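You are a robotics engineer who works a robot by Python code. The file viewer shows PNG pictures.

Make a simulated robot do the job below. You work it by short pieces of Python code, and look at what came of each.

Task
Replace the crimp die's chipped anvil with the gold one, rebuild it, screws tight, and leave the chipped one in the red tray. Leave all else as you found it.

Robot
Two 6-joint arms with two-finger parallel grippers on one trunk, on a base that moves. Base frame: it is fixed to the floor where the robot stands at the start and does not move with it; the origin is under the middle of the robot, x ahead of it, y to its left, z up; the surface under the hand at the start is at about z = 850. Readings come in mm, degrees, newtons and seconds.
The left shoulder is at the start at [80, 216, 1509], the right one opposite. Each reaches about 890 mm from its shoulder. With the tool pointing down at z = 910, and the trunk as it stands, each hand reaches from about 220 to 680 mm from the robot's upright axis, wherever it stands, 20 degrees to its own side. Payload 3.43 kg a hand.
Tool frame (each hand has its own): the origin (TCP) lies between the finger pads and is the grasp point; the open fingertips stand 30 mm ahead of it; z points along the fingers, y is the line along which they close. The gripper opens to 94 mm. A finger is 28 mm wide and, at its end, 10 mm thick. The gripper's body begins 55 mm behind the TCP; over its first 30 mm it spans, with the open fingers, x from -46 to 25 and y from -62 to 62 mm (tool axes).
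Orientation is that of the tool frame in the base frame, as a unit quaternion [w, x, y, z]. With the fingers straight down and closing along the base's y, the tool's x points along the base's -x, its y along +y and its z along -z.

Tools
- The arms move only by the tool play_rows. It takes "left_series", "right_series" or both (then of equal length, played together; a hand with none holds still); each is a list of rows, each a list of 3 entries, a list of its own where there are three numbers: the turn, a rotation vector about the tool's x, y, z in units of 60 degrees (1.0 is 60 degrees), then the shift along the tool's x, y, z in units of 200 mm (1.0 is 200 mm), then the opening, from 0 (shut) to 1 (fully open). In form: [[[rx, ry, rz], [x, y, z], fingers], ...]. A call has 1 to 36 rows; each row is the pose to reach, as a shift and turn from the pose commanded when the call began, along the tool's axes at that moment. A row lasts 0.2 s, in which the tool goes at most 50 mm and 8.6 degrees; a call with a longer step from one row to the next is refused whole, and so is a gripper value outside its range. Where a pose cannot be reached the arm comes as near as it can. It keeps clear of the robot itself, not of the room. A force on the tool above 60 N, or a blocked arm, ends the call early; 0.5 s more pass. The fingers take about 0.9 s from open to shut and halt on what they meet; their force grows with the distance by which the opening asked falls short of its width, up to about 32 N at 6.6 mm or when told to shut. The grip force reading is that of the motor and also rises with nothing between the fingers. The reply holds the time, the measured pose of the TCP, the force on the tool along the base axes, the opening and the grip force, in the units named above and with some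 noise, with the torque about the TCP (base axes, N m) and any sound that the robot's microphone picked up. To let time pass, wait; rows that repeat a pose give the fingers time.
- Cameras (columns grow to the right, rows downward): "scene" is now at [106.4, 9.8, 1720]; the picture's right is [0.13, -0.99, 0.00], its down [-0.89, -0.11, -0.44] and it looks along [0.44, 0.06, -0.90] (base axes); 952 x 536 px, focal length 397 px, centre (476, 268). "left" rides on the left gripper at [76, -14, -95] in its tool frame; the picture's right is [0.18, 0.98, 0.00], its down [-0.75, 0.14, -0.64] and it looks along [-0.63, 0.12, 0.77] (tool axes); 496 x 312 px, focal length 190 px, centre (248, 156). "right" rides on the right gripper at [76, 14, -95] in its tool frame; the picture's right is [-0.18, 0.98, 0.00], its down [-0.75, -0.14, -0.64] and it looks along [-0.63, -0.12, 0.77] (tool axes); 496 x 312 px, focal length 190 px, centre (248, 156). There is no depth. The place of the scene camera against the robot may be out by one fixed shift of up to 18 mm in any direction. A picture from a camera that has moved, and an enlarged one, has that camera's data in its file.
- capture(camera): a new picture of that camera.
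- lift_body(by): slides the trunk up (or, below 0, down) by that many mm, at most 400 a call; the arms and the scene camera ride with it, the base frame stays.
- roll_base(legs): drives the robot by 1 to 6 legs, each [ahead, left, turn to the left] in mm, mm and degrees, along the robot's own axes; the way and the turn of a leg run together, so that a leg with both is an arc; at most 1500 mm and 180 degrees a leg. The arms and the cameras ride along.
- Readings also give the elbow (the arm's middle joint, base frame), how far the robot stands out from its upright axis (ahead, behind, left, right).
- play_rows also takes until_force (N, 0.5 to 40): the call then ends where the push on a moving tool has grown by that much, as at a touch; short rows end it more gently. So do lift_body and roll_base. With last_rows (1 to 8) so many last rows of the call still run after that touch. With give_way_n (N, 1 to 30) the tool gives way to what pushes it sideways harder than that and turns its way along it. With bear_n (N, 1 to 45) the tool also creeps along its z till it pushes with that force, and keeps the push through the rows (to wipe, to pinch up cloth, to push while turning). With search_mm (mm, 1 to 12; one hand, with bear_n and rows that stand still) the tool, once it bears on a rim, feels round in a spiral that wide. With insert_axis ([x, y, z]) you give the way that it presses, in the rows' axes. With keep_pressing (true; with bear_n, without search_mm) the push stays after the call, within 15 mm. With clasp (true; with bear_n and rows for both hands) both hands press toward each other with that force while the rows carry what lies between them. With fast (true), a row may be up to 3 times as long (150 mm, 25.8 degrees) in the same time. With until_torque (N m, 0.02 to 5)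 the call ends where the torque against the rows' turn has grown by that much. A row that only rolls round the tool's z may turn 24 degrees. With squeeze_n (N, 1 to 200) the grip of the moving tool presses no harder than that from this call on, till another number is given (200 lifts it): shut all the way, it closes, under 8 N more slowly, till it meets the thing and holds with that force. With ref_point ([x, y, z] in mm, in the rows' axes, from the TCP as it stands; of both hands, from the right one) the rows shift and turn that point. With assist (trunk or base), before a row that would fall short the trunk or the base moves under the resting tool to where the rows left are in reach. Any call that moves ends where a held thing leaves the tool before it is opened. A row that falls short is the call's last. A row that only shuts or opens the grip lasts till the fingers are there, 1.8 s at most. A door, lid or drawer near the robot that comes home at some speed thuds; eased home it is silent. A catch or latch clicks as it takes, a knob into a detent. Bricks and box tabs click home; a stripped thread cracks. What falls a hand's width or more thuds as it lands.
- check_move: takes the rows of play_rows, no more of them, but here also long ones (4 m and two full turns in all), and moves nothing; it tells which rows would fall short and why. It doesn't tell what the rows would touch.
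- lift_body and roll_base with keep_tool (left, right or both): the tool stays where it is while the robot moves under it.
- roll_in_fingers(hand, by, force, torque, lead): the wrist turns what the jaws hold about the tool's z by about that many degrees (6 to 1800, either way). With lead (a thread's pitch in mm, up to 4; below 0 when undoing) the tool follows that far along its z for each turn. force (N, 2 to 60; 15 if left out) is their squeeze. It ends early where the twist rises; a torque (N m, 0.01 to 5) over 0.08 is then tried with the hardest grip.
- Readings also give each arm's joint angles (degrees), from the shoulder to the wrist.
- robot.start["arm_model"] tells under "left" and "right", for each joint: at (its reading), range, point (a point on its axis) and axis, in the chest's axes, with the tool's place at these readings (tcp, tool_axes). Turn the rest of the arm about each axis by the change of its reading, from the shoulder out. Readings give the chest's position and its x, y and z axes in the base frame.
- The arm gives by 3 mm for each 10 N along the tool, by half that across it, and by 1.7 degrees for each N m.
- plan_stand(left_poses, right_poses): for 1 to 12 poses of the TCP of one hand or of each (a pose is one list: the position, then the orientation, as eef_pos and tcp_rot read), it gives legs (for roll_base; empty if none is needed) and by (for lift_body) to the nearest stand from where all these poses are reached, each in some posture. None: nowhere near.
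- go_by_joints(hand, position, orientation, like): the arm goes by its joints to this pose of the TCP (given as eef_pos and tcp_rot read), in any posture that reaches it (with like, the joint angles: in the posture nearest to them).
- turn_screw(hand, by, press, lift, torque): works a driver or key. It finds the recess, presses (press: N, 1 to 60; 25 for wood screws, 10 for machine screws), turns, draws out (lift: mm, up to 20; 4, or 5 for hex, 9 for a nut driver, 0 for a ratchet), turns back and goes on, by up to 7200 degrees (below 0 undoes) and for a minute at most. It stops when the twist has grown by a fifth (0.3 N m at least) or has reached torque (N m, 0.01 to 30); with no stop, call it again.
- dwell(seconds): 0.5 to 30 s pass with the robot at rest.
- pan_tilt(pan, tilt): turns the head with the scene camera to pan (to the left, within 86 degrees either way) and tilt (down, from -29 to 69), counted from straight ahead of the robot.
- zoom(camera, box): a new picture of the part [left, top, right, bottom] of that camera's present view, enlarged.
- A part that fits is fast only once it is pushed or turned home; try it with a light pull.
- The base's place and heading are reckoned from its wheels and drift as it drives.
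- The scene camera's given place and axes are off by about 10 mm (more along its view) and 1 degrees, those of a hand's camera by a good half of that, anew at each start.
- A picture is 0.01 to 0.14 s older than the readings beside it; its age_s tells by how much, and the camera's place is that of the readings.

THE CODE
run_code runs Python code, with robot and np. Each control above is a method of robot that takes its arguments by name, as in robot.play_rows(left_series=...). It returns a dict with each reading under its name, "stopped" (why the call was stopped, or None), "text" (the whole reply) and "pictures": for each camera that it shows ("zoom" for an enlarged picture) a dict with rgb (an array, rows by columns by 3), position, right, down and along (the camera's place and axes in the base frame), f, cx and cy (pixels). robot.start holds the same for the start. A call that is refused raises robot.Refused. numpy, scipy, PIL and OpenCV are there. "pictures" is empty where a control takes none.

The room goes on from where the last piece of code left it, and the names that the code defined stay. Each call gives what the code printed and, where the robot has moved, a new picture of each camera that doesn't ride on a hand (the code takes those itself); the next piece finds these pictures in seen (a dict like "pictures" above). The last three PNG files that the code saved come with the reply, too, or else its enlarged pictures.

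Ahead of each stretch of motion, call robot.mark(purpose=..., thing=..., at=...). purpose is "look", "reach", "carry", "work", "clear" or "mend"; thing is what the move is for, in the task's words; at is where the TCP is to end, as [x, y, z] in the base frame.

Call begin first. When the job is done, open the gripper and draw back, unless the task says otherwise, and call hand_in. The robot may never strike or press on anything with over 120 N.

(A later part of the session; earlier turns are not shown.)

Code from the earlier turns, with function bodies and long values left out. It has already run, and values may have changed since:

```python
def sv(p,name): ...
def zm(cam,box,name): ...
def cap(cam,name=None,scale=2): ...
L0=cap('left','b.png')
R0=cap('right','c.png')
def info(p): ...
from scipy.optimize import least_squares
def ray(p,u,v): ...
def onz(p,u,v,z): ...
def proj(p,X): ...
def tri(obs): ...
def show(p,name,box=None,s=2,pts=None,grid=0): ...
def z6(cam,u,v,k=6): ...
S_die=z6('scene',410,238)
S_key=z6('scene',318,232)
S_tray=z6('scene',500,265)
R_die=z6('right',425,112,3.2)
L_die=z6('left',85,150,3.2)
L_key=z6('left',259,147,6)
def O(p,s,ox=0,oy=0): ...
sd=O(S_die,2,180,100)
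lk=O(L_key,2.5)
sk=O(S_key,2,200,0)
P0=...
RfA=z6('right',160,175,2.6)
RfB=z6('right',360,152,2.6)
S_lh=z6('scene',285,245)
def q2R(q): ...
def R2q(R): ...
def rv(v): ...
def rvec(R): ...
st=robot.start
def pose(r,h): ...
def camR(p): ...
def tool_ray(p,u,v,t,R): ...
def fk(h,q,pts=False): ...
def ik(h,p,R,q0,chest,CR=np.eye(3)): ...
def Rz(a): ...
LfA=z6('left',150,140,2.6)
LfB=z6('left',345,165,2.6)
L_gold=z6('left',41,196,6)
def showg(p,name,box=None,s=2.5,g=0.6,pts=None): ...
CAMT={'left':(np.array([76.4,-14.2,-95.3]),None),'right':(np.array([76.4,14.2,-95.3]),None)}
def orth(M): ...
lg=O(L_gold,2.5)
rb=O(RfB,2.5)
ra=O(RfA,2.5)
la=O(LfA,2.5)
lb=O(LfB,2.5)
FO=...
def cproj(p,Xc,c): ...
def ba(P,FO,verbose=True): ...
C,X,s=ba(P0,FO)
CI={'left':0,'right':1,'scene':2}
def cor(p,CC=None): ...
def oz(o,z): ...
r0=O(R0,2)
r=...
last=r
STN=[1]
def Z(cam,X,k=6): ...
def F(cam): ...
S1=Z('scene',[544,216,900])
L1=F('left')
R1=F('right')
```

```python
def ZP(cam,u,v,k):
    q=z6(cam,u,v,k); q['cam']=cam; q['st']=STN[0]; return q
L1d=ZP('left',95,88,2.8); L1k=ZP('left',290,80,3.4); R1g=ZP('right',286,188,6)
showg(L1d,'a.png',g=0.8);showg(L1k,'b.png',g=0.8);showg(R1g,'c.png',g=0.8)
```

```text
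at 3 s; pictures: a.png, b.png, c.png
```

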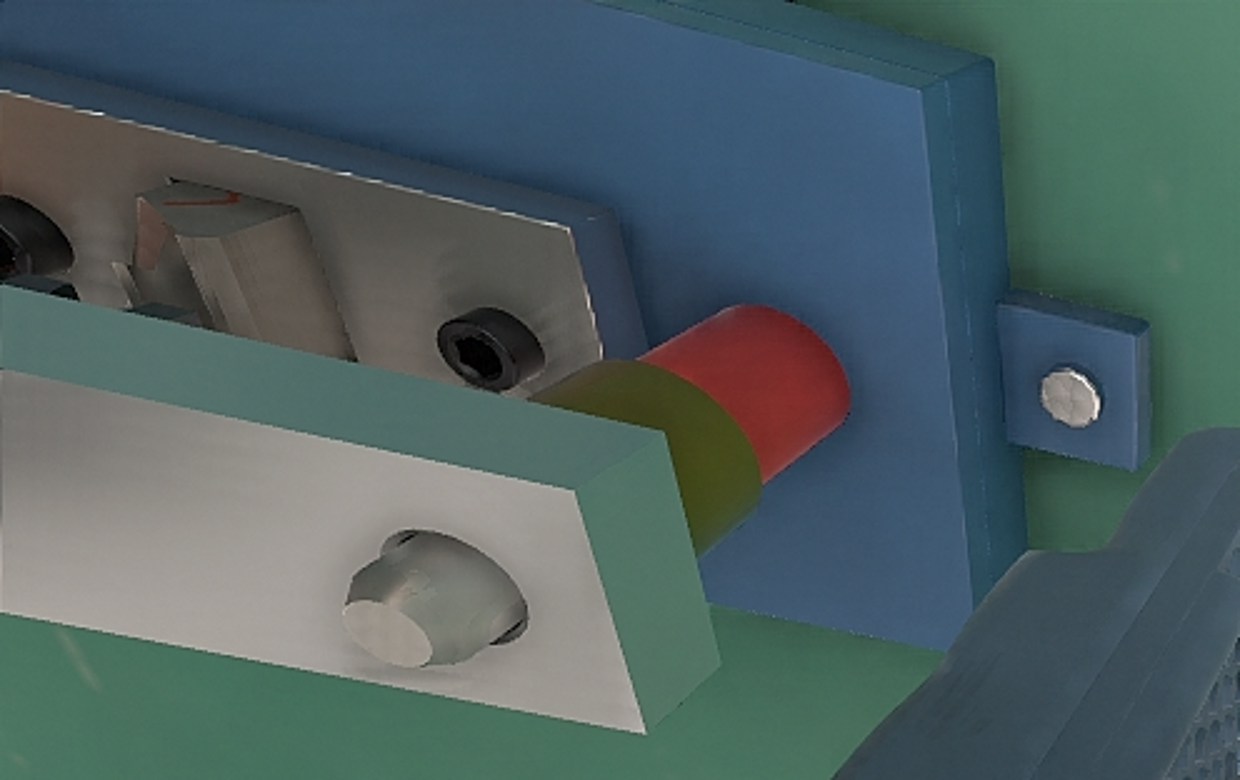

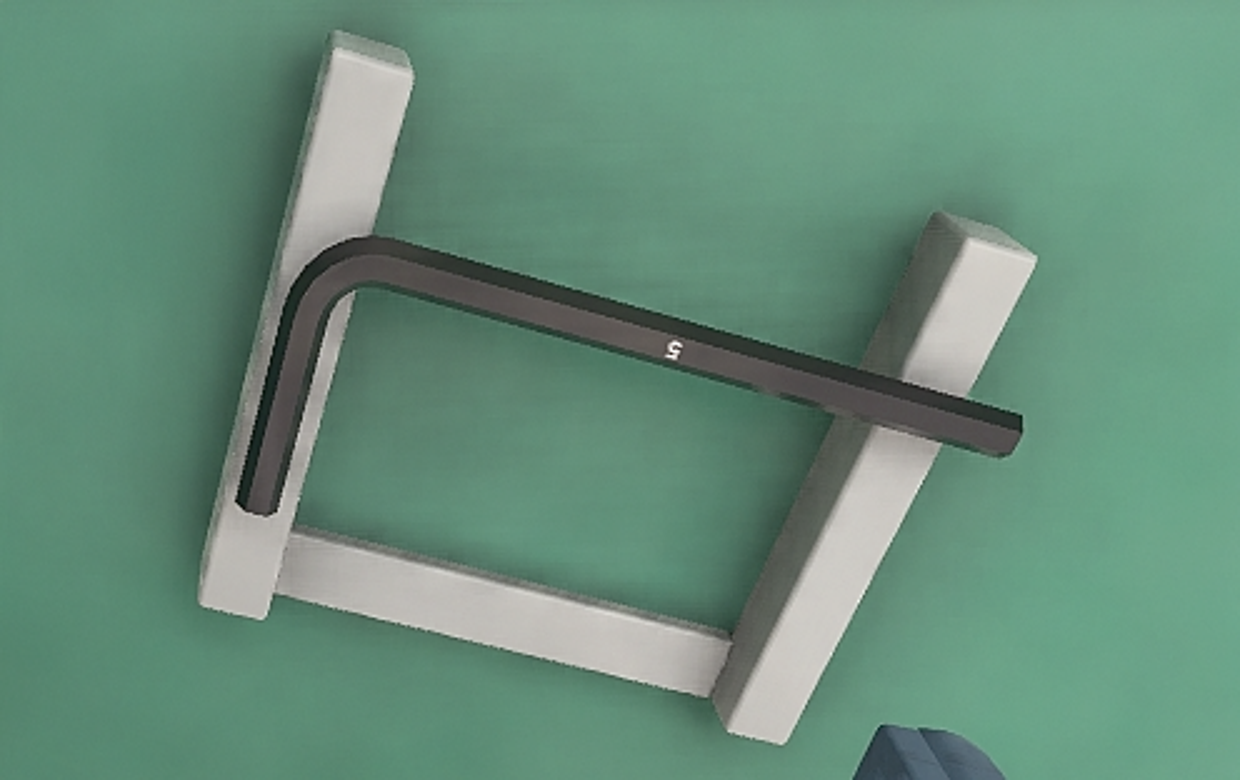

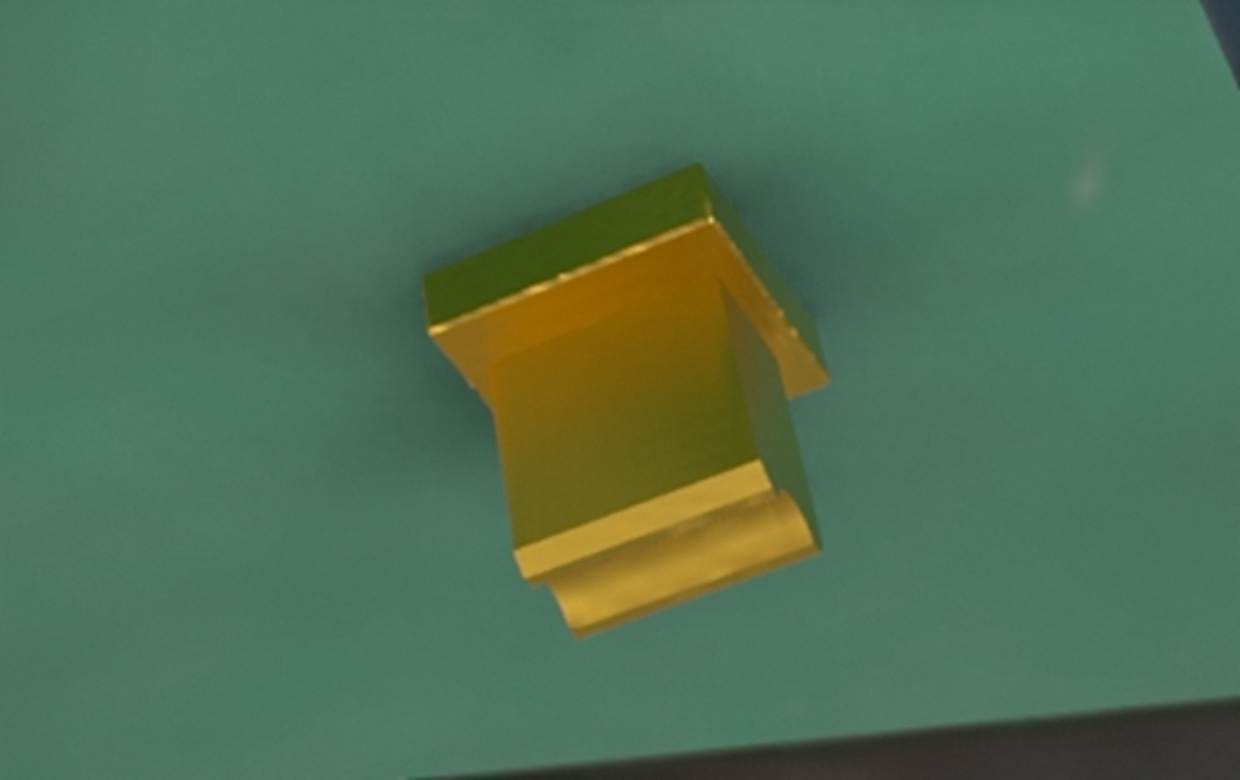

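```python
s1=O(S1,2,160,60); l1=O(L1d,2.5); k1=O(L1k,2.5); g1=O(R1g,2.5)
P={k:list(v) for k,v in P0.items()}
def add(**kw):
    for k,v in kw.items(): P.setdefault(k,[]).extend(v if isinstance(v,list) else [v])
add(base_tnr=s1(1090,775),base_bnr=s1(1104,821),clamp_tnr=s1(876,573),top_tnr=s1(1032,454),top_bnr=s1(1041,493),pinR=s1(950,322),boltR=s1(1221,578),knob=s1(566,212),
    pinL=[sd(209,141),s1(233,205),l1(386,633)],top_tnl=[sd(117,227),s1(126,302),l1(574,491)],top_tfl=[sd(165,88),s1(187,132),l1(646,734)],top_tfr=[sd(941,208),s1(1076,278)],
    top_bnl=[sd(133,272),s1(152,343),l1(664,432)],clamp_tnl=[sd(348,422),s1(406,493),l1(571,228)],base_tnl=[sd(112,525),s1(138,610),l1(920,91)],base_bnl=[sd(141,582),s1(178,662),l1(994,58)],
    base_tfr=[sd(1040,273),s1(1201,309)],boltL=[sd(133,359),s1(173,403),l1(1070,397)],scrL=l1(476,355),
    rr_no=k1(331,47),rr_ni=k1(415,70),rr_fo=k1(198,605),rr_fi=k1(268,620),rr_bno=k1(333,29),lr_fo=k1(786,745),lr_fi=k1(727,733),
    lr_no=[lk(1043,294),k1(1037,258)],lr_ni=[lk(963,278),k1(967,237)],
    key5=[lk(664,386),k1(674,350),sk(419,734)],keytip=[lk(1043,461),k1(1015,441)],keyshort=[lk(234,521),k1(257,514),sk(692,632)],
    g_b1=g1(701,163),g_b0=g1(424,277),g_t1=[g1(712,218),lg(624,294)],g_t0=[g1(429,331),lg(459,318)],g_t2=[g1(830,381),lg(775,407)],
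    g_s1=[g1(759,459),lg(514,446)],g_s0=[g1(514,549),lg(377,465)],g_s2=[g1(822,548),lg(603,503)])
LEV=[['base_tnr','base_tnl','base_tfr'],['base_bnr','base_bnl','rr_bno','g_b0','g_b1'],['clamp_tnr','clamp_tnl'],['top_tnr','top_tnl','top_tfl','top_tfr'],['pinL','pinR'],['scrL','scrR'],['boltL','boltR'],['rr_no','rr_ni','rr_fo','rr_fi','lr_fo','lr_fi','lr_no','lr_ni'],['key5','keytip','keyshort']]
VER=[['base_tnr','base_bnr'],['base_tnl','base_bnl'],['top_tnr','top_bnr'],['top_tnl','top_bnl']]
def vkey(p): return (p['cam'],)+tuple(np.round(p['position'],1))
PRI=[]
def ba(P,FO,verbose=True,only=None):
    names=[k for k in P if len(P[k])>1]; X0=np.array([tri([(cor(p),u,v) for p,u,v in P[k]])[0] for k in names]); ix={k:i for i,k in enumerate(names)}
    ob=[(ix[k],p,u,v) for k in names for p,u,v in P[k]]
    views=sorted({vkey(o[1]) for o in ob}); vi=np.array([views.index(vkey(o[1])) for o in ob]); nv=len(views)
    pi=np.array([o[0] for o in ob]); ci=np.array([CI[o[1]['cam']] for o in ob]); s0=np.array([o[1]['st']==0 for o in ob])
    Rm=np.array([camR(o[1]) for o in ob]); Tm=np.array([o[1]['position'] for o in ob]); ff=np.array([o[1]['f'] for o in ob]); uv=np.array([[o[2]-o[1]['cx'],o[3]-o[1]['cy']] for o in ob])
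    def res(x):
        C=x[:18].reshape(3,6); hw,tz,yo=x[18:21]; so=x[21:24]; V=x[24:24+6*nv].reshape(-1,6); X=x[24+6*nv:].reshape(-1,3)
        Xw=X[pi].copy(); Xw[s0]=Xw[s0]@rv([0,0,so[2]]).T+[so[0],so[1],0]
        Xc=np.einsum('nij,ni->nj',Rm,Xw-Tm); c=C[ci]+V[vi]
        Y=np.einsum('nij,ni->nj',rv(c[:,3:]),Xc-c[:,:3]); r=list(((ff[:,None]*Y[:,:2]/Y[:,2:]-uv)/0.7).ravel())
        for (p,u,v),sx,sy,w in FO:
            t,R=CAMT[p['cam']]; r+=list((cproj(p,R.T@(np.array([sx*hw,sy*(w/2+yo),tz])-t),C[CI[p['cam']]])-[u,v])/1.0)
        r+=list(C[0]/[4,4,7,.5,.5,.5])+list(C[1]/[4,4,7,.5,.5,.5])+list(C[2]/[13,13,18,.8,.8,.8])+[(hw-14)/0.5,(tz-30)/0.7,yo/1]+list(so/[5,5,.5])+list((V/[.4,.4,.4,.05,.05,.05]).ravel())
        for g in LEV:
            z=X[[ix[k] for k in g if k in ix],2]; r+=list((z-z.mean())/0.2)
        for a,b in VER: r+=list((X[ix[a],:2]-X[ix[b],:2])/0.2)
        for k,ax,val,sg in PRI: r.append((X[ix[k],ax]-val)/sg)
        return np.array(r)
    s=least_squares(res,np.r_[C.ravel(),14,30,0,0,0,0,np.zeros(6*nv),X0.ravel()],loss='soft_l1',f_scale=2)
    sig=np.sqrt(np.diag(np.linalg.inv(s.jac.T@s.jac)))
    print('cost',s.cost,len(s.fun)-len(s.x)); print(np.c_[s.x[:18].reshape(3,6),sig[:18].reshape(3,6)]); print(s.x[18:24],sig[18:24])
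    X=dict(zip(names,s.x[24+6*nv:].reshape(-1,3))); V=dict(zip(views,s.x[24:24+6*nv].reshape(-1,6)))
    for i,k in enumerate(names):
        if only is None or k in only: print(k,X[k],sig[24+6*nv+3*i:27+6*nv+3*i])
    e=np.linalg.norm(s.fun[:2*len(ob)].reshape(-1,2),axis=1)
    print('worst',[(names[pi[i]],ob[i][1]['cam'],round(float(e[i]),1)) for i in np.argsort(-e)[:5]])
    if verbose:
        for v in views: print(v[0],np.array(v[1:]),V[v])
    return s.x[:18].reshape(3,6),X,V
C,X,V=ba(P,FO)
```

```text
cost 42.62124049985751 163
[[-4.94  3.88  0.67  0.17  0.04 -0.43  0.33  0.72  2.58  0.14  0.1   0.09]
 [ 0.1  -2.75  8.94 -0.21 -0.21 -0.02  0.45  0.69  2.48  0.16  0.16  0.1 ]
 [ 4.26 23.43  4.98  0.26  0.38  0.43  2.04  2.49  2.39  0.17  0.14  0.1 ]]
[13.79 29.92  0.94  0.03  1.01  0.13] [0.26 0.69 0.85 0.66 0.81 0.06]
base_tnr [496.56 132.46 874.82] [1.43 0.48 2.58]
base_bnr [496.6 132.6 851.1] [1.43 0.49 2.61]
clamp_tnr [525.15 173.63 884.81] [1.46 0.47 2.56]
top_tnr [525.76 139.36 943.03] [1.45 0.49 2.46]
top_bnr [525.67 139.56 927.28] [1.46 0.48 2.49]
pinR [542.62 154.28 953.15] [1.48 0.49 2.45]
scrR [544.3  185.27 891.03] [1.49 0.47 2.56]
scrL [547.97 243.16 891.04] [1.48 0.5  2.57]
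boltR [540.44 117.73 860.62] [1.52 0.52 2.63]
knob [545.15 213.39 973.78] [1.48 0.51 2.45]
rr_no [483.89 408.94 863.82] [1.4  0.58 2.64]
rr_ni [484.32 418.76 863.89] [1.41 0.6  2.65]
rr_fo [553.04 405.02 863.85] [1.53 0.58 2.65]
rr_fi [553.41 414.75 863.85] [1.53 0.61 2.65]
rr_bno [483.61 409.4  851.08] [1.4  0.59 2.62]
lr_fo [558.45 494.44 863.82] [1.56 0.79 2.65]
lr_fi [558.06 485.04 863.82] [1.56 0.77 2.65]
g_b1 [725.49   1.41 851.12] [1.97 0.63 2.62]
g_b0 [736.29 -25.65 851.05] [2.05 0.7  2.62]
pinL [549.91 273.99 953.17] [1.46 0.5  2.45]
top_tnl [535.23 290.86 943.02] [1.44 0.49 2.47]
top_tfl [567.01 288.84 943.04] [1.48 0.49 2.47]
top_tfr [557.44 137.6  943.02] [1.51 0.52 2.47]
top_bnl [535.15 291.01 927.32] [1.44 0.49 2.5 ]
clamp_tnl [530.37 257.03 884.76] [1.45 0.47 2.56]
base_tnl [507.18 301.36 874.92] [1.42 0.48 2.58]
base_bnl [507.11 301.3  850.94] [1.43 0.49 2.62]
base_tfr [586.03 127.41 874.88] [1.59 0.53 2.59]
boltL [552.45 311.04 860.74] [1.5  0.5  2.62]
lr_no [489.26 498.35 863.78] [1.43 0.78 2.65]
lr_ni [488.7  488.66 863.84] [1.43 0.76 2.65]
key5 [506.65 457.08 868.99] [1.45 0.68 2.66]
keytip [509.14 503.96 868.89] [1.47 0.82 2.66]
keyshort [536.65 410.21 868.87] [1.5  0.59 2.66]
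g_t1 [726.13   1.31 857.59] [1.97 0.62 2.61]
g_t0 [736.78 -25.89 857.63] [2.06 0.7  2.62]
g_t2 [751.03  11.56 857.88] [2.05 0.64 2.6 ]
g_s1 [732.73   1.14 880.38] [1.98 0.6  2.55]
g_s0 [741.53 -20.97 880.35] [2.06 0.66 2.57]
g_s2 [746.6    6.34 880.15] [2.03 0.62 2.55]
worst [('knob', 'left', 3.2), ('rr_no', 'scene', 2.2), ('keyshort', 'scene', 2.1), ('rr_ni', 'scene', 1.7), ('knob', 'scene', 1.4)]
left [ 308.6  401.7 1134. ] [ 0.11 -0.22 -0.08  0.02 -0.01  0.  ]
left [ 450.2  400.5 1073.9] [-0.14  0.23  0.07 -0.01  0.01 -0.01]
right [ 381.7  -20.  1107.5] [ 0.05  0.31 -0.05 -0.02  0.    0.01]
right [ 524.   -21.6 1048.4] [-0.01 -0.32  0.05  0.02 -0.   -0.01]
scene [ 106.4    9.8 1720. ] [ 0.09 -0.08 -0.1   0.02  0.01  0.01]
scene [ 246.9    8.1 1660.3] [-0.09  0.1   0.1  -0.02 -0.01 -0.01]
at 3 s; pictures: none, as the robot has not moved
```

```python
from scipy.interpolate import PchipInterpolator
from scipy.ndimage import gaussian_filter1d
CMD={h:[*pose(last,h),1.0] for h in ('left','right')}
chest=np.array([140.3,-1.5,1449.])
YD=-3.55; DC=np.array([546.2,214.2])
a0=X['keytip']-X['key5']; print('key yaw',np.degrees(np.arctan2(-a0[0],a0[1])), oz(k1(400,272),869),oz(k1(1000,437),869))
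YK=-3.2
RK0=rv([0,0,YK])  # columns s,a,n
res_=[]
for yl in (90,-90):
  RLk=RK0.T@Rz(YK+yl)
  qk,_,mk=ik('left',[507,470,887],Rz(YK+yl),[39,10,0,80,0,-90,yl-40],chest)
  print('pick',yl,qk,mk)
  for x in (520,600):
   for y in (0,100):
    for z in (1000,):
     for th in (35,45,60):
      for ps in (-20,0,20):
        RK=rv([0,0,ps])@rv([-th,0,0]); s_,a_,n_=RK.T; g=np.array([x,y,z])
        RL=RK@RLk; pl=g+21*n_
        RR=np.stack([-s_,n_,a_],1); pr=g-58*a_
        ql,el,ml=ik('left',pl,RL,[-10,10,0,80,-40,-80,yl],chest); qr,er,mr=ik('right',pr,RR,[-10,10,0,80,-40,-80,0],chest)
        res_.append((min(ml,mr),yl,x,y,z,th,ps,ql.round(),qr.round(),round(el+er,1)))
res_.sort(key=lambda t:-t[0])
for t in res_[:12]: print(t)
for t in res_:
    if t[5]==45 and t[6]==0: print(t)
```

```text
key yaw -3.0388336797362334 [503.88 421.72 869.  ] [508.64 501.47 869.  ]
pick 90 [ 41.74   4.4    0.    92.47  -0.01 -96.88  45.06] 18.11630110258413
pick -90 [  41.72    4.4     0.     92.46   -0.01  -96.88 -134.92] 18.117982830065316
(np.float64(13.234414124623711), 90, 520, 0, 1000, 35, 0, array([ -16.,   -5.,    0.,  119.,   34., -102.,  117.]), array([  -0.,   -8.,    0.,  116.,   56., -100.,   16.]), np.float64(0.0))
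(np.float64(13.230888791124158), -90, 520, 0, 1000, 35, 0, array([ -16.,   -5.,    0.,  119.,   34., -102.,  -63.]), array([  -0.,   -8.,    0.,  116.,   56., -100.,   16.]), np.float64(0.0))
(np.float64(13.065474530299099), 90, 600, 100, 1000, 35, 20, array([   1.,   -1.,    0.,  116.,   33., -100.,  119.]), array([ -14.,   18.,    0.,   84.,   56., -102.,    7.]), np.float64(0.0))
(np.float64(13.065474530299099), -90, 600, 100, 1000, 35, 20, array([   1.,   -1.,    0.,  115.,   33., -100.,  -61.]), array([ -14.,   18.,    0.,   84.,   56., -102.,    7.]), np.float64(0.0))
(np.float64(13.02723700650101), -90, 600, 0, 1000, 35, 0, array([ -13.,    7.,    0.,  106.,   35., -102.,  -67.]), array([  -0.,    5.,    0.,  103.,   56., -100.,   15.]), np.float64(0.0))
(np.float64(13.026072595350271), 90, 600, 0, 1000, 35, 0, array([ -13.,    7.,    0.,  106.,   35., -102.,  113.]), array([  -0.,    5.,    0.,  103.,   56., -100.,   15.]), np.float64(0.0))
(np.float64(12.971210097892353), 90, 520, 100, 1000, 35, 20, array([   2.,  -14.,    0.,  128.,   34., -100.,  118.]), array([ -17.,    6.,    0.,  101.,   57., -102.,   13.]), np.float64(0.0))
(np.float64(12.971210097892353), -90, 520, 100, 1000, 35, 20, array([   2.,  -14.,    0.,  128.,   34., -100.,  -61.]), array([ -17.,    6.,    0.,  101.,   57., -102.,   13.]), np.float64(0.0))
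(np.float64(11.701797092135692), 90, 600, 0, 1000, 45, 0, array([ -8.,   5.,   0., 103.,  45., -98., 109.]), array([  -5.,    6.,    0.,  107.,   46., -103.,   20.]), np.float64(0.0))
(np.float64(11.701797092135692), -90, 600, 0, 1000, 45, 0, array([ -8.,   5.,   0., 103.,  45., -98., -71.]), array([  -5.,    6.,    0.,  107.,   46., -103.,   20.]), np.float64(0.0))
(np.float64(11.496268030789793), 90, 520, 0, 1000, 45, 0, array([-10.,  -7.,   0., 117.,  45., -97., 111.]), array([  -6.,   -6.,    0.,  121.,   46., -104.,   22.]), np.float64(0.0))
(np.float64(11.496268030789793), -90, 520, 0, 1000, 45, 0, array([-10.,  -7.,   0., 117.,  45., -97., -69.]), array([  -6.,   -6.,    0.,  121.,   46., -104.,   22.]), np.float64(0.0))
(np.float64(11.701797092135692), 90, 600, 0, 1000, 45, 0, array([ -8.,   5.,   0., 103.,  45., -98., 109.]), array([  -5.,    6.,    0.,  107.,   46., -103.,   20.]), np.float64(0.0))
(np.float64(11.701797092135692), -90, 600, 0, 1000, 45, 0, array([ -8.,   5.,   0., 103.,  45., -98., -71.]), array([  -5.,    6.,    0.,  107.,   46., -103.,   20.]), np.float64(0.0))
(np.float64(11.496268030789793), 90, 520, 0, 1000, 45, 0, array([-10.,  -7.,   0., 117.,  45., -97., 111.]), array([  -6.,   -6.,    0.,  121.,   46., -104.,   22.]), np.float64(0.0))
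(np.float64(11.496268030789793), -90, 520, 0, 1000, 45, 0, array([-10.,  -7.,   0., 117.,  45., -97., -69.]), array([  -6.,   -6.,    0.,  121.,   46., -104.,   22.]), np.float64(0.0))
(np.float64(6.969052515753745), -90, 600, 100, 1000, 45, 0, array([   7.,    5.,    0.,  104.,   48., -108.,  -81.]), array([-19.,   9.,   0., 103.,  42., -93.,  29.]), np.float64(0.0))
(np.float64(6.965302393679153), 90, 600, 100, 1000, 45, 0, array([   7.,    5.,    0.,  104.,   48., -108.,   99.]), array([-19.,   9.,   0., 103.,  42., -93.,  29.]), np.float64(0.0))
(np.float64(4.870780745256695), -90, 520, 100, 1000, 45, 0, array([   9.,   -7.,    0.,  117.,   48., -110.,  -81.]), array([-24.,  -2.,   0., 117.,  40., -92.,  34.]), np.float64(0.0))
(np.float64(4.868344485413857), 90, 520, 100, 1000, 45, 0, array([   9.,   -7.,    0.,  117.,   48., -110.,   99.]), array([-24.,  -2.,   0., 117.,  40., -92.,  34.]), np.float64(0.0))
at 3 s; pictures: none, as the robot has not moved
```

```python
LOG=[]
def W(mm): return float(np.clip(mm/94.,0,1))
def dense(h,wps,v,w,blend,start=None):
    K=[list(start or CMD[h])]
    for wp in wps:
        wp=list(wp)+[None]*(3-len(wp)); K.append([K[-1][0] if wp[0] is None else np.array(wp[0],float),K[-1][1] if wp[1] is None else wp[1],K[-1][2] if wp[2] is None else wp[2]])
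    Ls=[max(np.linalg.norm(b[0]-a[0])/v,np.linalg.norm(rvec(b[1]@a[1].T))/w,1e-3) for a,b in zip(K,K[1:])]; S=np.r_[0,np.cumsum(Ls)]
    def lin(s):
        i=int(np.clip(np.searchsorted(S,s)-1,0,len(Ls)-1)); u=(s-S[i])/Ls[i]; a,b=K[i],K[i+1]
        return [a[0]+u*(b[0]-a[0]), rv(u*rvec(b[1]@a[1].T))@a[1], a[2]+u*(b[2]-a[2])]
    def mix(a,b,u): return [a[0]+u*(b[0]-a[0]), rv(u*rvec(b[1]@a[1].T))@a[1], a[2]+u*(b[2]-a[2])]
    def f(s):
        i=int(np.clip(np.searchsorted(S,s)-1,0,len(Ls)-1)); g=K[i+1][2]
        for j in range(1,len(Ls)):
            d=min(blend/v,Ls[j-1]/2,Ls[j]/2)
            if abs(s-S[j])<d:
                u=(s-S[j]+d)/(2*d); o=mix(mix(lin(S[j]-d),K[j],u),mix(K[j],lin(S[j]+d),u),u); o[2]=g; return o
        o=lin(s); o[2]=g; return o
    return f,S[-1]
def prof(n):
    ra=min(3,n/2); t=np.arange(n)+0.5; vv=np.minimum(1,np.minimum(t,n-t)/ra); return np.cumsum(vv)/vv.sum()
def plan(wl=None,wr=None,v=35,w=7.5,blend=25,hold=0):
    D={h:dense(h,x,v,w,blend) for h,x in (('left',wl),('right',wr)) if x}
    L=max(d[1] for d in D.values()); n=1
    while np.diff(np.r_[0,prof(n)]).max()*L>1.0: n+=1
    return {h:[f(u*l) for u in list(prof(n))+[1.0]*hold] for h,(f,l) in D.items()}
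def torows(h,ps):
    p0,R0_,_=CMD[h]
    return [[(rvec(R0_.T@R)/60).tolist(),(R0_.T@(p-p0)/200).tolist(),float(g)] for p,R,g in ps]
def brief(r,hs=('left','right')):
    print('t',r.get('time_s'),'stopped:',r['stopped'],'chest',r.get('chest position'))
    for h in hs:
        p,R=pose(r,h); print(h,'pos',p,'err',p-CMD[h][0],'rot err',rvec(R@CMD[h][1].T),'F',r[h+'_contact_force'],'M',r[h+'_moment'],'w',r[h+'_grip_width'],'gf',r[h+'_gripper_force'],'q',r[h+'_joint angles'])
    ex={k:v for k,v in r.items() if k not in st}
    if ex: print(ex)
def chk(pl): 
    t=robot.check_move(**{h+'_series':torows(h,ps) for h,ps in pl.items()})['text']; return t
def run(pl,check=True,**kw):
    global last
    if check:
        t=chk(pl)
        if 'every row is in reach' not in t: raise RuntimeError(t)
    r=robot.play_rows(**{h+'_series':torows(h,ps) for h,ps in pl.items()},**kw); last=r
    for h,ps in pl.items(): CMD[h]=list(ps[-1])
    brief(r,tuple(pl))
    if r['stopped'] or 'bear_n' in kw or 'give_way_n' in kw:
        for h in pl: CMD[h][0],CMD[h][1]=pose(r,h)
        print('resynced')
    LOG.append((r,{h:list(CMD[h]) for h in CMD}))
    return r
def camtcp(p):
    t,R=CAMT[p['cam']]; Rt=orth(camR(p))@R.T; return p['position']-Rt@t,Rt
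RT=Rz(YD+90); YK=-3.3; RLk=Rz(YK+90)
pl=plan(wl=[([507.3,469,925],RLk,W(34))],wr=[([580,70,1018],Rz(40),W(58)),([*DC,1018],RT)],blend=60)
print(len(pl['left']),chk(pl))
robot.mark(purpose='reach',thing='top plate of the crimp die, and the hex key',at=[*DC,1018])
r=run(pl)
L2=F('left');R2=F('right')
for p in (L2,R2): t,R=camtcp(p); print(t-CMD[p['cam']][0],rvec(R@CMD[p['cam']][1].T))
showg(L2,'b.png',g=0.8,pts=[proj(cor(L2),X[k]) for k in X]); showg(R2,'c.png',g=0.8,pts=[proj(cor(R2),X[k]) for k in X])
```

```text
15 every row is in reach
t 6.8 stopped: None chest [140.4, -2.3, 1448.8]
left pos [505.2 469.5 925. ] err [-2.1  0.5  0. ] rot err [-0.08 -0.08 -0.1 ] F [1.1, -0.3, 0.6] M [0.03, 0.01, -0.01] w 33.5 gf 0.0 q [42.2, 4.5, 0.0, 99.3, 0.3, -103.9, 44.7]
right pos [ 546.9  213.4 1018.4] err [ 0.7 -0.8  0.4] rot err [-0.32  0.01 -0.01] F [0.7, -0.7, -1.5] M [0.02, -0.02, 0.0] w 58.0 gf 0.1 q [-53.1, 32.7, 0.0, 74.6, -0.1, -107.4, -33.6]
{"left joints allow a turn about the tool's z of": [210.0, -120.0], "right joints allow a turn about the tool's z of": [200.0, -130.0]}
[-1.06 -0.6  -0.62] [-0.3  -0.08 -0.07]
[-0.81  1.11 -0.09] [-0.3  -0.03  0.13]
at 7 s; pictures: scene, b.png, c.png
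```

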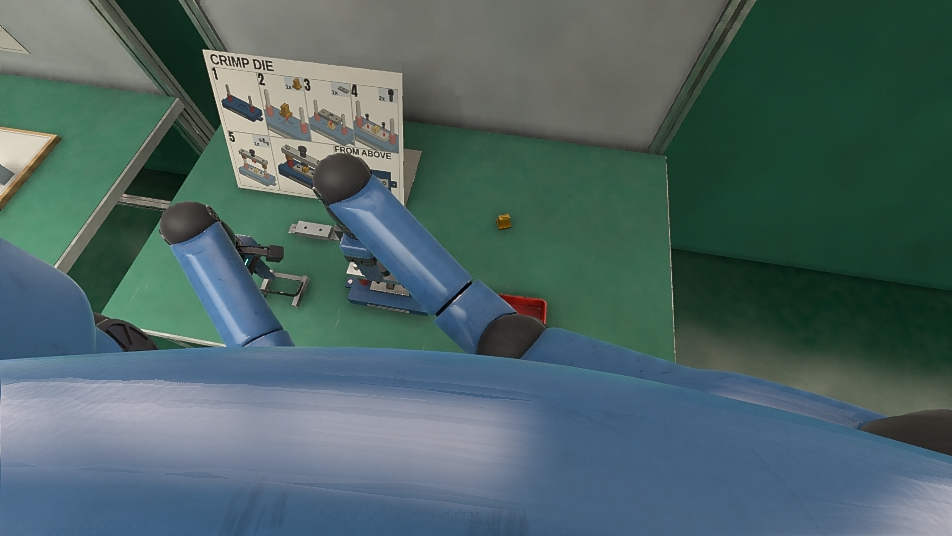

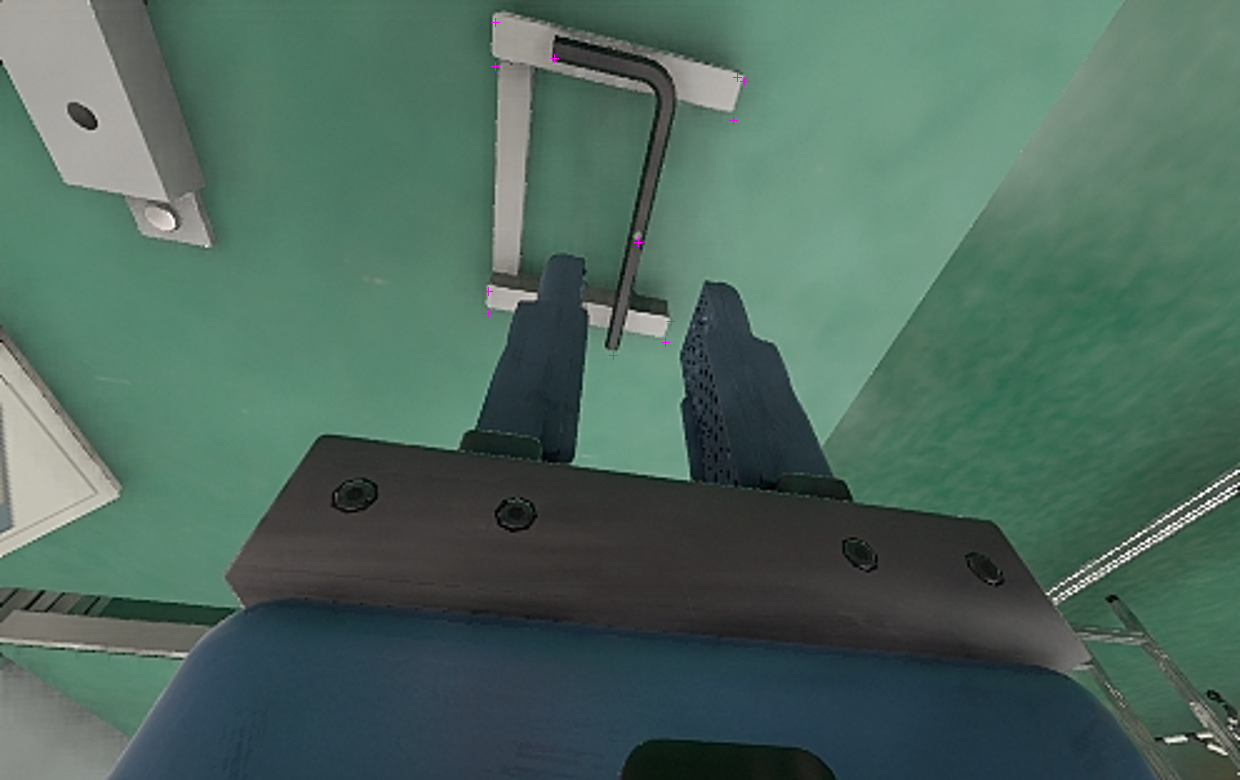

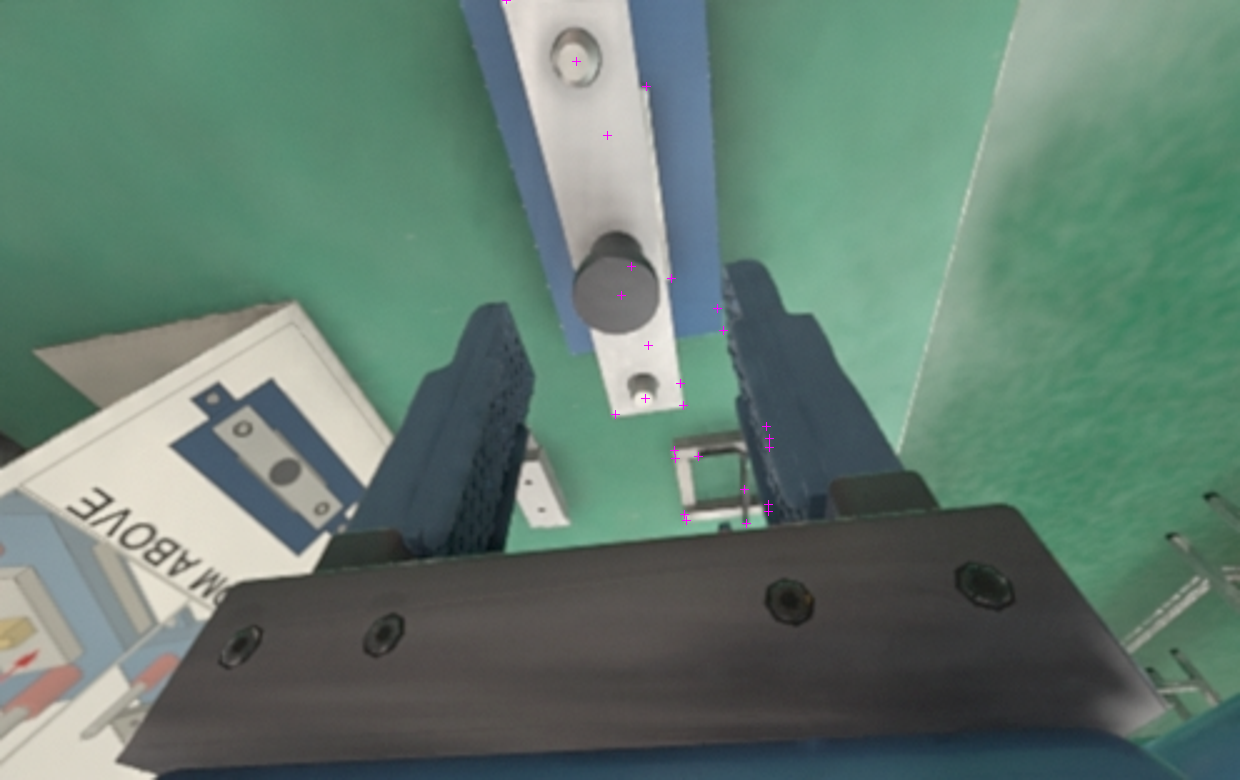

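```python
L2a=ZP('left',248,75,2.0); R2a=ZP('right',245,42,3.6); R2b=ZP('right',250,145,2.6)
showg(L2a,'a.png',g=0.8);showg(R2a,'b.png',g=1.2);showg(R2b,'c.png',g=0.9)
```

```text
at 7 s; pictures: a.png, b.png, c.png
```

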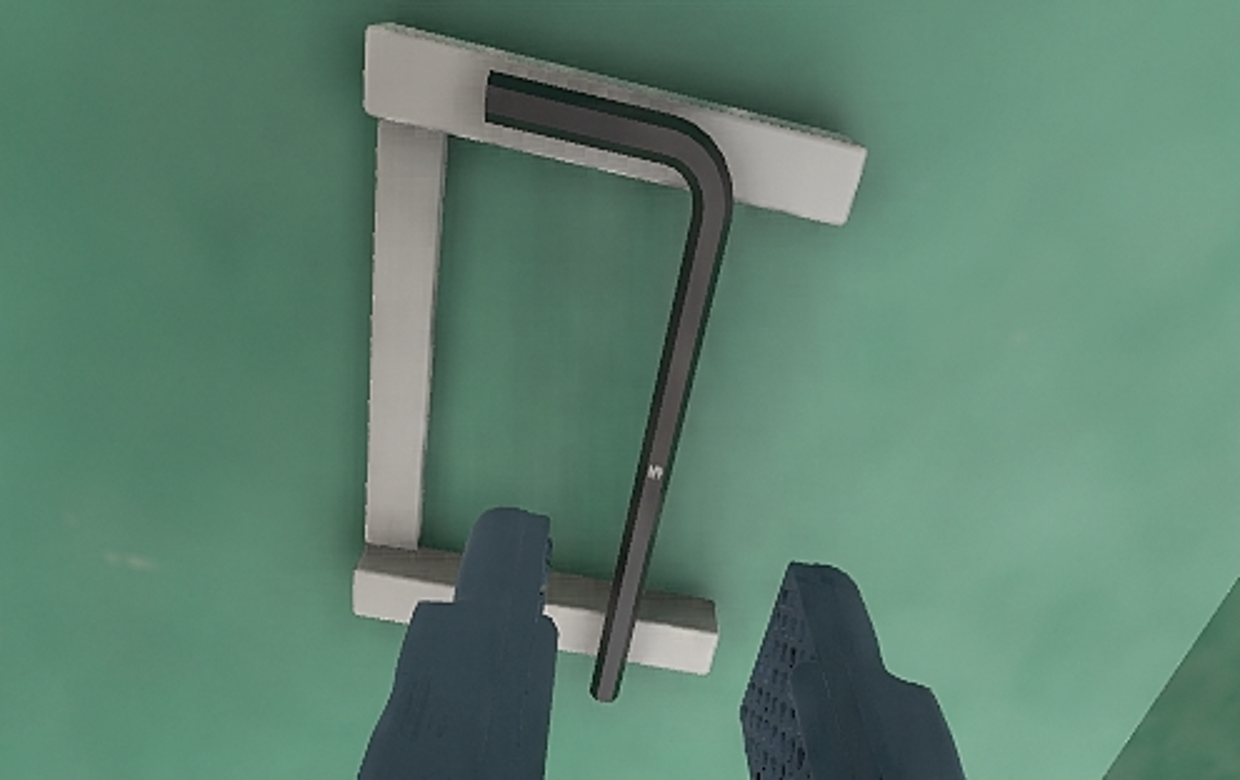

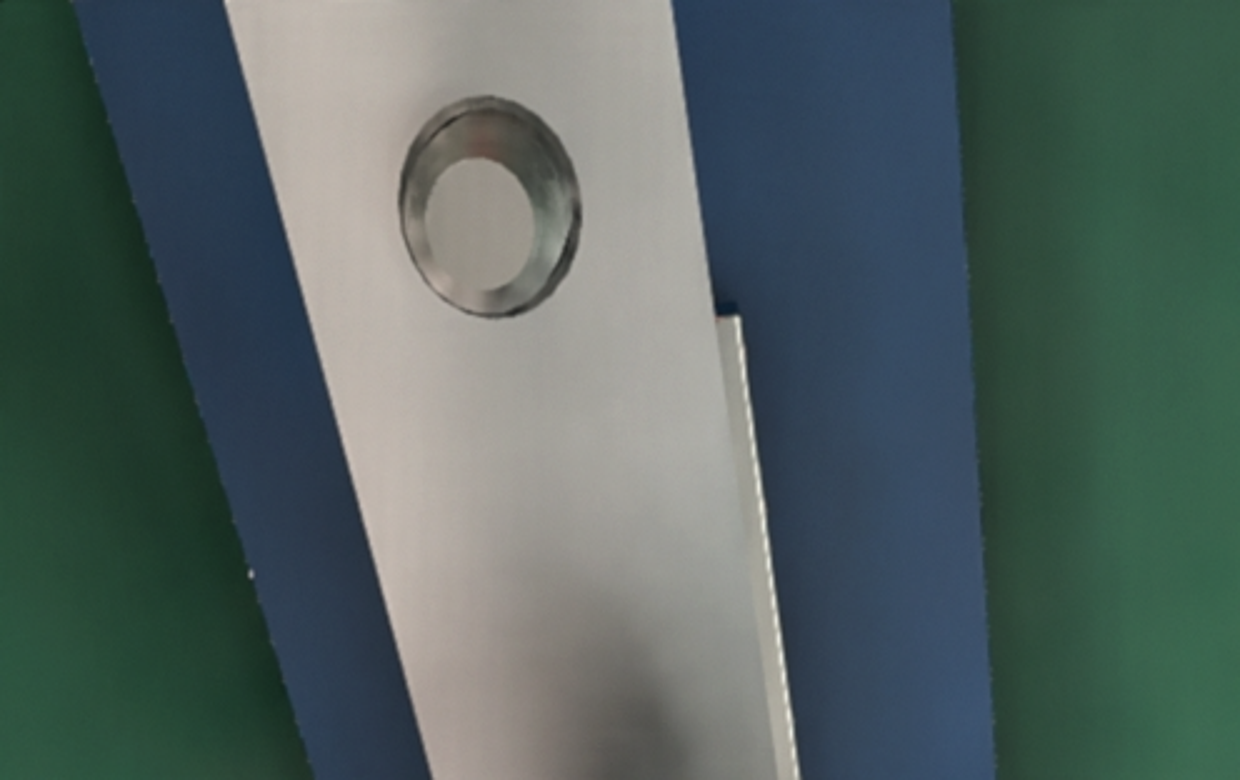

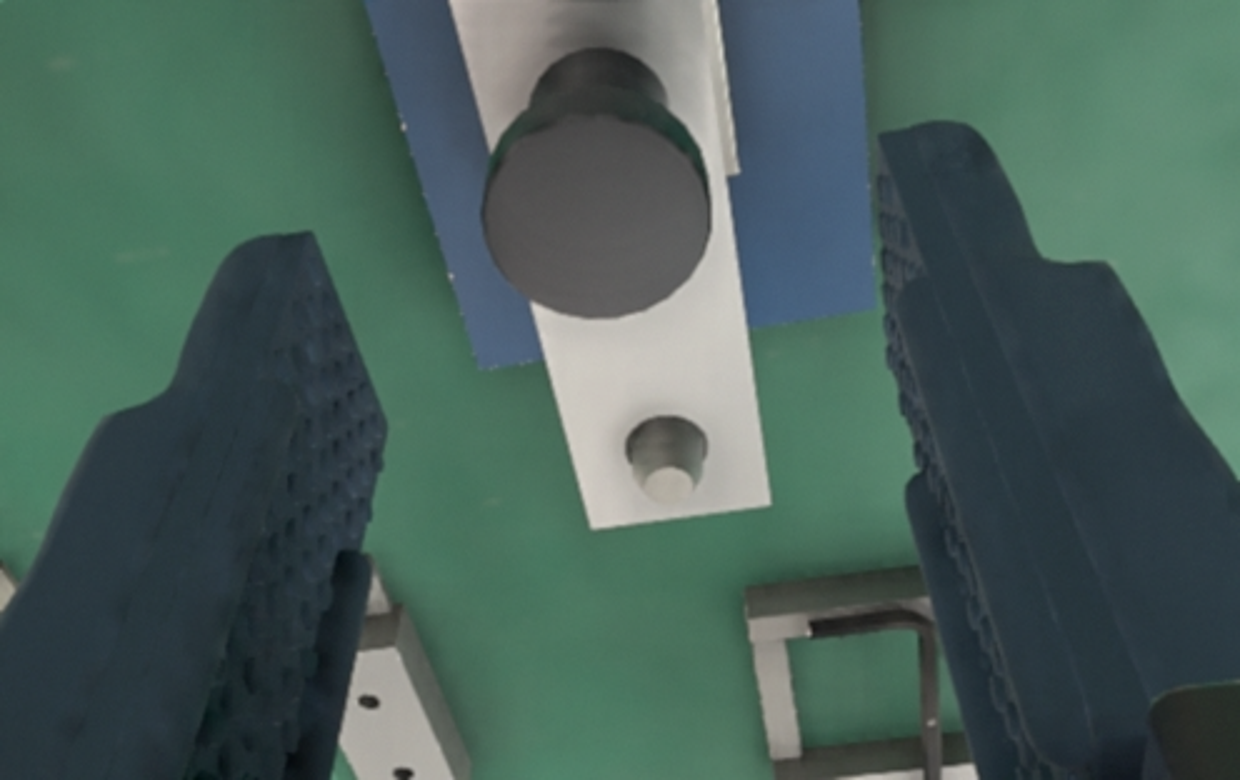

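```python
l2=O(L2a,2.5); ra2=O(R2a,2.5); rb2=O(R2b,2.5)
P['knob']=[o for o in P['knob'] if o[0]['cam']!='left']
add(rr_fo=l2(366,25),rr_fi=l2(363,115),rr_no=l2(868,147),rr_ni=l2(844,226),lr_fi=l2(355,567),lr_fo=l2(353,614),lr_ni=l2(719,634),lr_no=l2(708,675),key5=l2(655,471),keytip=l2(603,702),keyshort=l2(486,100),
    pinR=ra2(480,224),clamp_tnr=ra2(740,315),pinL=rb2(668,485),top_tnl=rb2(771,505),top_tfl=rb2(591,530),knob=rb2(597,216),clamp_tnl=rb2(739,175),base_tnl=rb2(875,308),key5=rb2(931,723))
FO+=[(l2(551,516),1,-1,33.8),(l2(790,561),1,1,33.8),(l2(740,713),-1,1,33.8),(rb2(312,231),1,-1,58),(rb2(387,420),-1,-1,58),(rb2(877,134),1,1,58)]
C,X,V=ba(P,FO)
S2g=Z('scene',[743,-7,865]); show(S2g,'a.png',[376,198,576,338],6,pts=[proj(cor(S2g),X[k]) for k in X])
```

```text
Traceback (most recent call last):
  File "code19", line 5
SyntaxError: keyword argument repeated: key5
at 7 s; pictures: none, as the robot has not moved
```

```python
l2=O(L2a,2.5); ra2=O(R2a,2.5); rb2=O(R2b,2.5)
P['knob']=[o for o in P['knob'] if o[0]['cam']!='left']
add(rr_fo=l2(366,25),rr_fi=l2(363,115),rr_no=l2(868,147),rr_ni=l2(844,226),lr_fi=l2(355,567),lr_fo=l2(353,614),lr_ni=l2(719,634),lr_no=l2(708,675),key5=[l2(655,471),rb2(931,723)],keytip=l2(603,702),keyshort=l2(486,100),
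    pinR=ra2(480,224),clamp_tnr=ra2(740,315),pinL=rb2(668,485),top_tnl=rb2(771,505),top_tfl=rb2(591,530),knob=rb2(597,216),clamp_tnl=rb2(739,175),base_tnl=rb2(875,308))
FO+=[(l2(551,516),1,-1,33.8),(l2(790,561),1,1,33.8),(l2(740,713),-1,1,33.8),(rb2(312,231),1,-1,58),(rb2(387,420),-1,-1,58),(rb2(877,134),1,1,58)]
C,X,V=ba(P,FO)
S2g=Z('scene',[743,-7,865]); show(S2g,'a.png',[376,198,576,338],6,pts=[proj(cor(S2g),X[k]) for k in X])
```

```text
cost 55.89140183440345 213
[[-4.75  3.99  2.04  0.27 -0.02 -0.48  0.27  0.55  0.84  0.11  0.09  0.07]
 [ 0.37 -2.42  9.96 -0.05 -0.28 -0.08  0.33  0.53  0.82  0.1   0.12  0.08]
 [ 2.76 20.49  5.69  0.08  0.49  0.41  1.75  2.06  1.62  0.14  0.12  0.08]]
[13.56 29.91  0.62 -0.17  0.75  0.16] [0.12 0.69 0.19 0.59 0.74 0.06]
base_tnr [497.12 132.39 874.  ] [0.39 0.37 1.  ]
base_bnr [497.14 132.51 850.23] [0.39 0.38 1.03]
clamp_tnr [525.7  173.53 883.99] [0.36 0.36 0.99]
top_tnr [526.52 139.37 942.16] [0.4  0.37 0.95]
top_bnr [526.4  139.56 926.39] [0.39 0.37 0.96]
pinR [543.47 154.32 952.17] [0.37 0.36 0.95]
scrR [544.9  185.18 890.1 ] [0.4  0.38 1.  ]
scrL [548.56 242.96 890.12] [0.37 0.39 1.01]
boltR [540.97 117.61 859.71] [0.49 0.42 1.08]
knob [546.98 213.94 971.29] [0.43 0.49 1.16]
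rr_no [484.51 408.69 862.75] [0.33 0.4  1.05]
rr_ni [485.   418.51 862.78] [0.33 0.4  1.05]
rr_fo [553.59 404.64 862.73] [0.39 0.4  1.05]
rr_fi [554.11 414.42 862.66] [0.39 0.41 1.06]
rr_bno [484.19 409.09 850.18] [0.35 0.42 1.04]
lr_fo [559.03 493.92 862.65] [0.45 0.55 1.06]
lr_fi [558.53 484.46 862.68] [0.44 0.53 1.06]
g_b1 [725.61   1.3  850.21] [0.78 0.48 1.04]
g_b0 [736.36 -25.74 850.16] [0.85 0.52 1.05]
pinL [550.67 273.89 952.2 ] [0.34 0.39 0.95]
top_tnl [535.89 290.82 942.2 ] [0.32 0.38 0.95]
top_tfl [567.7  288.79 942.18] [0.35 0.39 0.95]
top_tfr [558.18 137.61 942.17] [0.46 0.41 0.97]
top_bnl [535.81 290.93 926.45] [0.33 0.38 0.98]
clamp_tnl [530.9  256.93 884.01] [0.34 0.38 1.  ]
base_tnl [507.75 301.15 874.06] [0.33 0.37 1.  ]
base_bnl [507.65 301.08 850.06] [0.34 0.38 1.03]
base_tfr [586.51 127.23 874.05] [0.51 0.43 1.02]
boltL [552.96 310.78 859.81] [0.4  0.4  1.06]
lr_no [489.9  497.92 862.67] [0.38 0.53 1.06]
lr_ni [489.4  488.3  862.71] [0.37 0.51 1.06]
key5 [507.2  456.64 868.01] [0.36 0.46 1.07]
keytip [509.78 503.51 867.87] [0.4  0.57 1.07]
keyshort [537.1  409.96 867.9 ] [0.38 0.4  1.07]
g_t1 [726.27   1.2  856.66] [0.8  0.48 1.06]
g_t0 [736.87 -25.97 856.74] [0.89 0.53 1.08]
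g_t2 [751.12  11.44 856.89] [0.85 0.5  1.06]
g_s1 [732.92   1.05 879.42] [0.8  0.47 1.03]
g_s0 [741.66 -21.03 879.41] [0.88 0.5  1.04]
g_s2 [746.75   6.24 879.16] [0.83 0.49 1.04]
worst [('keyshort', 'scene', 2.4), ('rr_no', 'scene', 2.3), ('lr_fi', 'left', 2.2), ('rr_ni', 'scene', 1.8), ('keytip', 'left', 1.4)]
left [ 308.6  401.7 1134. ] [-0.03 -0.35  0.01  0.02 -0.01  0.02]
left [ 450.2  400.5 1073.9] [-0.38  0.19  0.18 -0.   -0.02 -0.01]
left [ 515.8  391.8 1020.1] [ 0.04  0.9   0.1  -0.03  0.01 -0.02]
right [ 381.7  -20.  1107.5] [ 0.13  0.46 -0.2  -0.04  0.01  0.01]
right [ 524.   -21.6 1048.4] [ 0.   -0.27  0.04  0.02 -0.   -0.01]
right [ 526.6  140.4 1113.6] [-0.07 -0.43  0.04  0.03 -0.02  0.  ]
scene [ 106.4    9.8 1720. ] [ 0.03 -0.09 -0.12  0.02  0.    0.01]
scene [ 246.9    8.1 1660.3] [-0.03  0.1   0.12 -0.02 -0.   -0.01]
at 7 s; pictures: a.png
```

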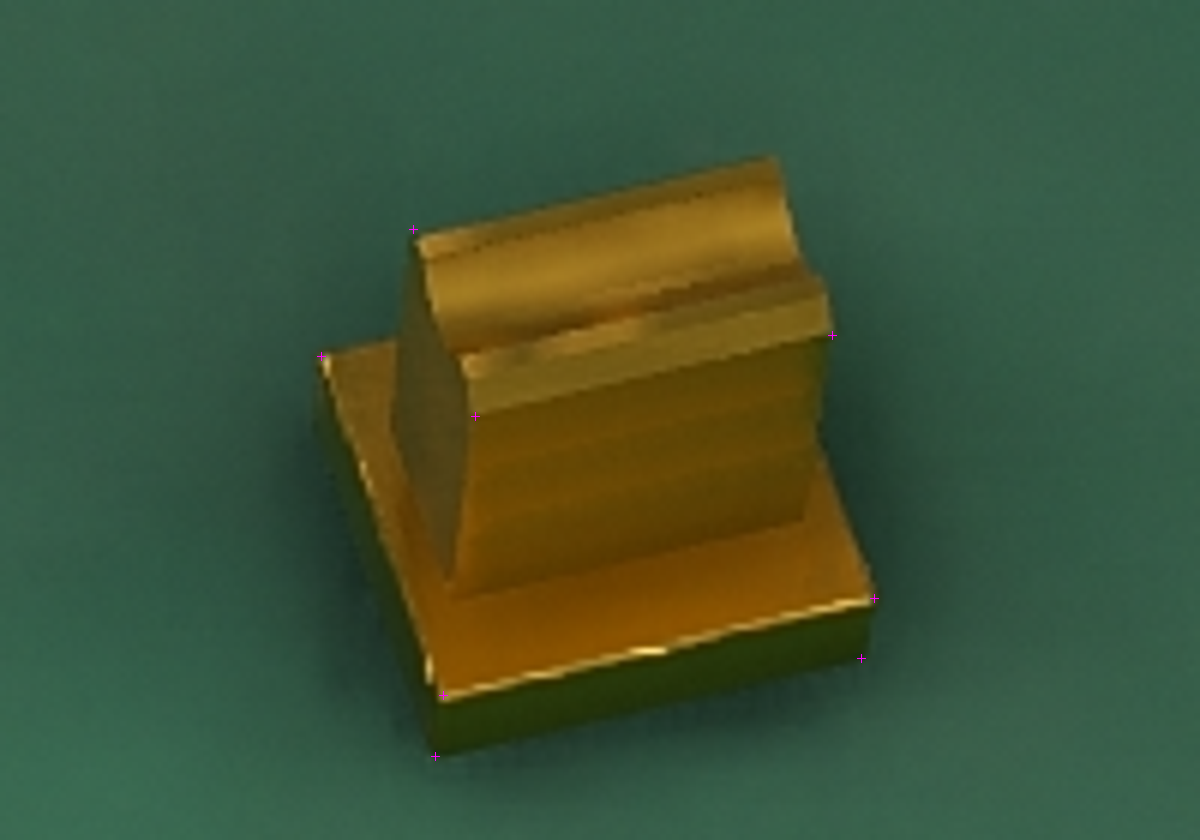

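```python
DC=np.array([547.0,214.1])
robot.mark(purpose='reach',thing='top plate of the crimp die',at=[*DC,959])
pl=plan(wr=[([*DC,959],RT,W(58))],v=25)
pl['right']+= [[pl['right'][-1][0],RT,0.0]]
r=run(pl)
TOP_ON=list(CMD['right'])
R3=F('right'); t,R=camtcp(R3); print(t-CMD['right'][0],rvec(R@CMD['right'][1].T))
showg(R3,'c.png',g=0.8,pts=[proj(cor(R3),X[k]) for k in X])
```

```text
t 9.1 stopped: None chest [142.4, -0.9, 1449.0]
right pos [548.6 213.3 957. ] err [ 1.6 -0.8 -2. ] rot err [-0.32  0.01 -0.1 ] F [3.6, 0.7, 0.1] M [-0.34, 0.01, -0.05] w 31.8 gf 32.0 q [-53.0, 31.6, 0.0, 65.7, -0.2, -97.4, -33.6]
{"right joints allow a turn about the tool's z of": [200.0, -130.0]}
[ 0.66 -0.72 -1.18] [-0.3  -0.03 -0.  ]
at 9 s; pictures: scene, c.png
```

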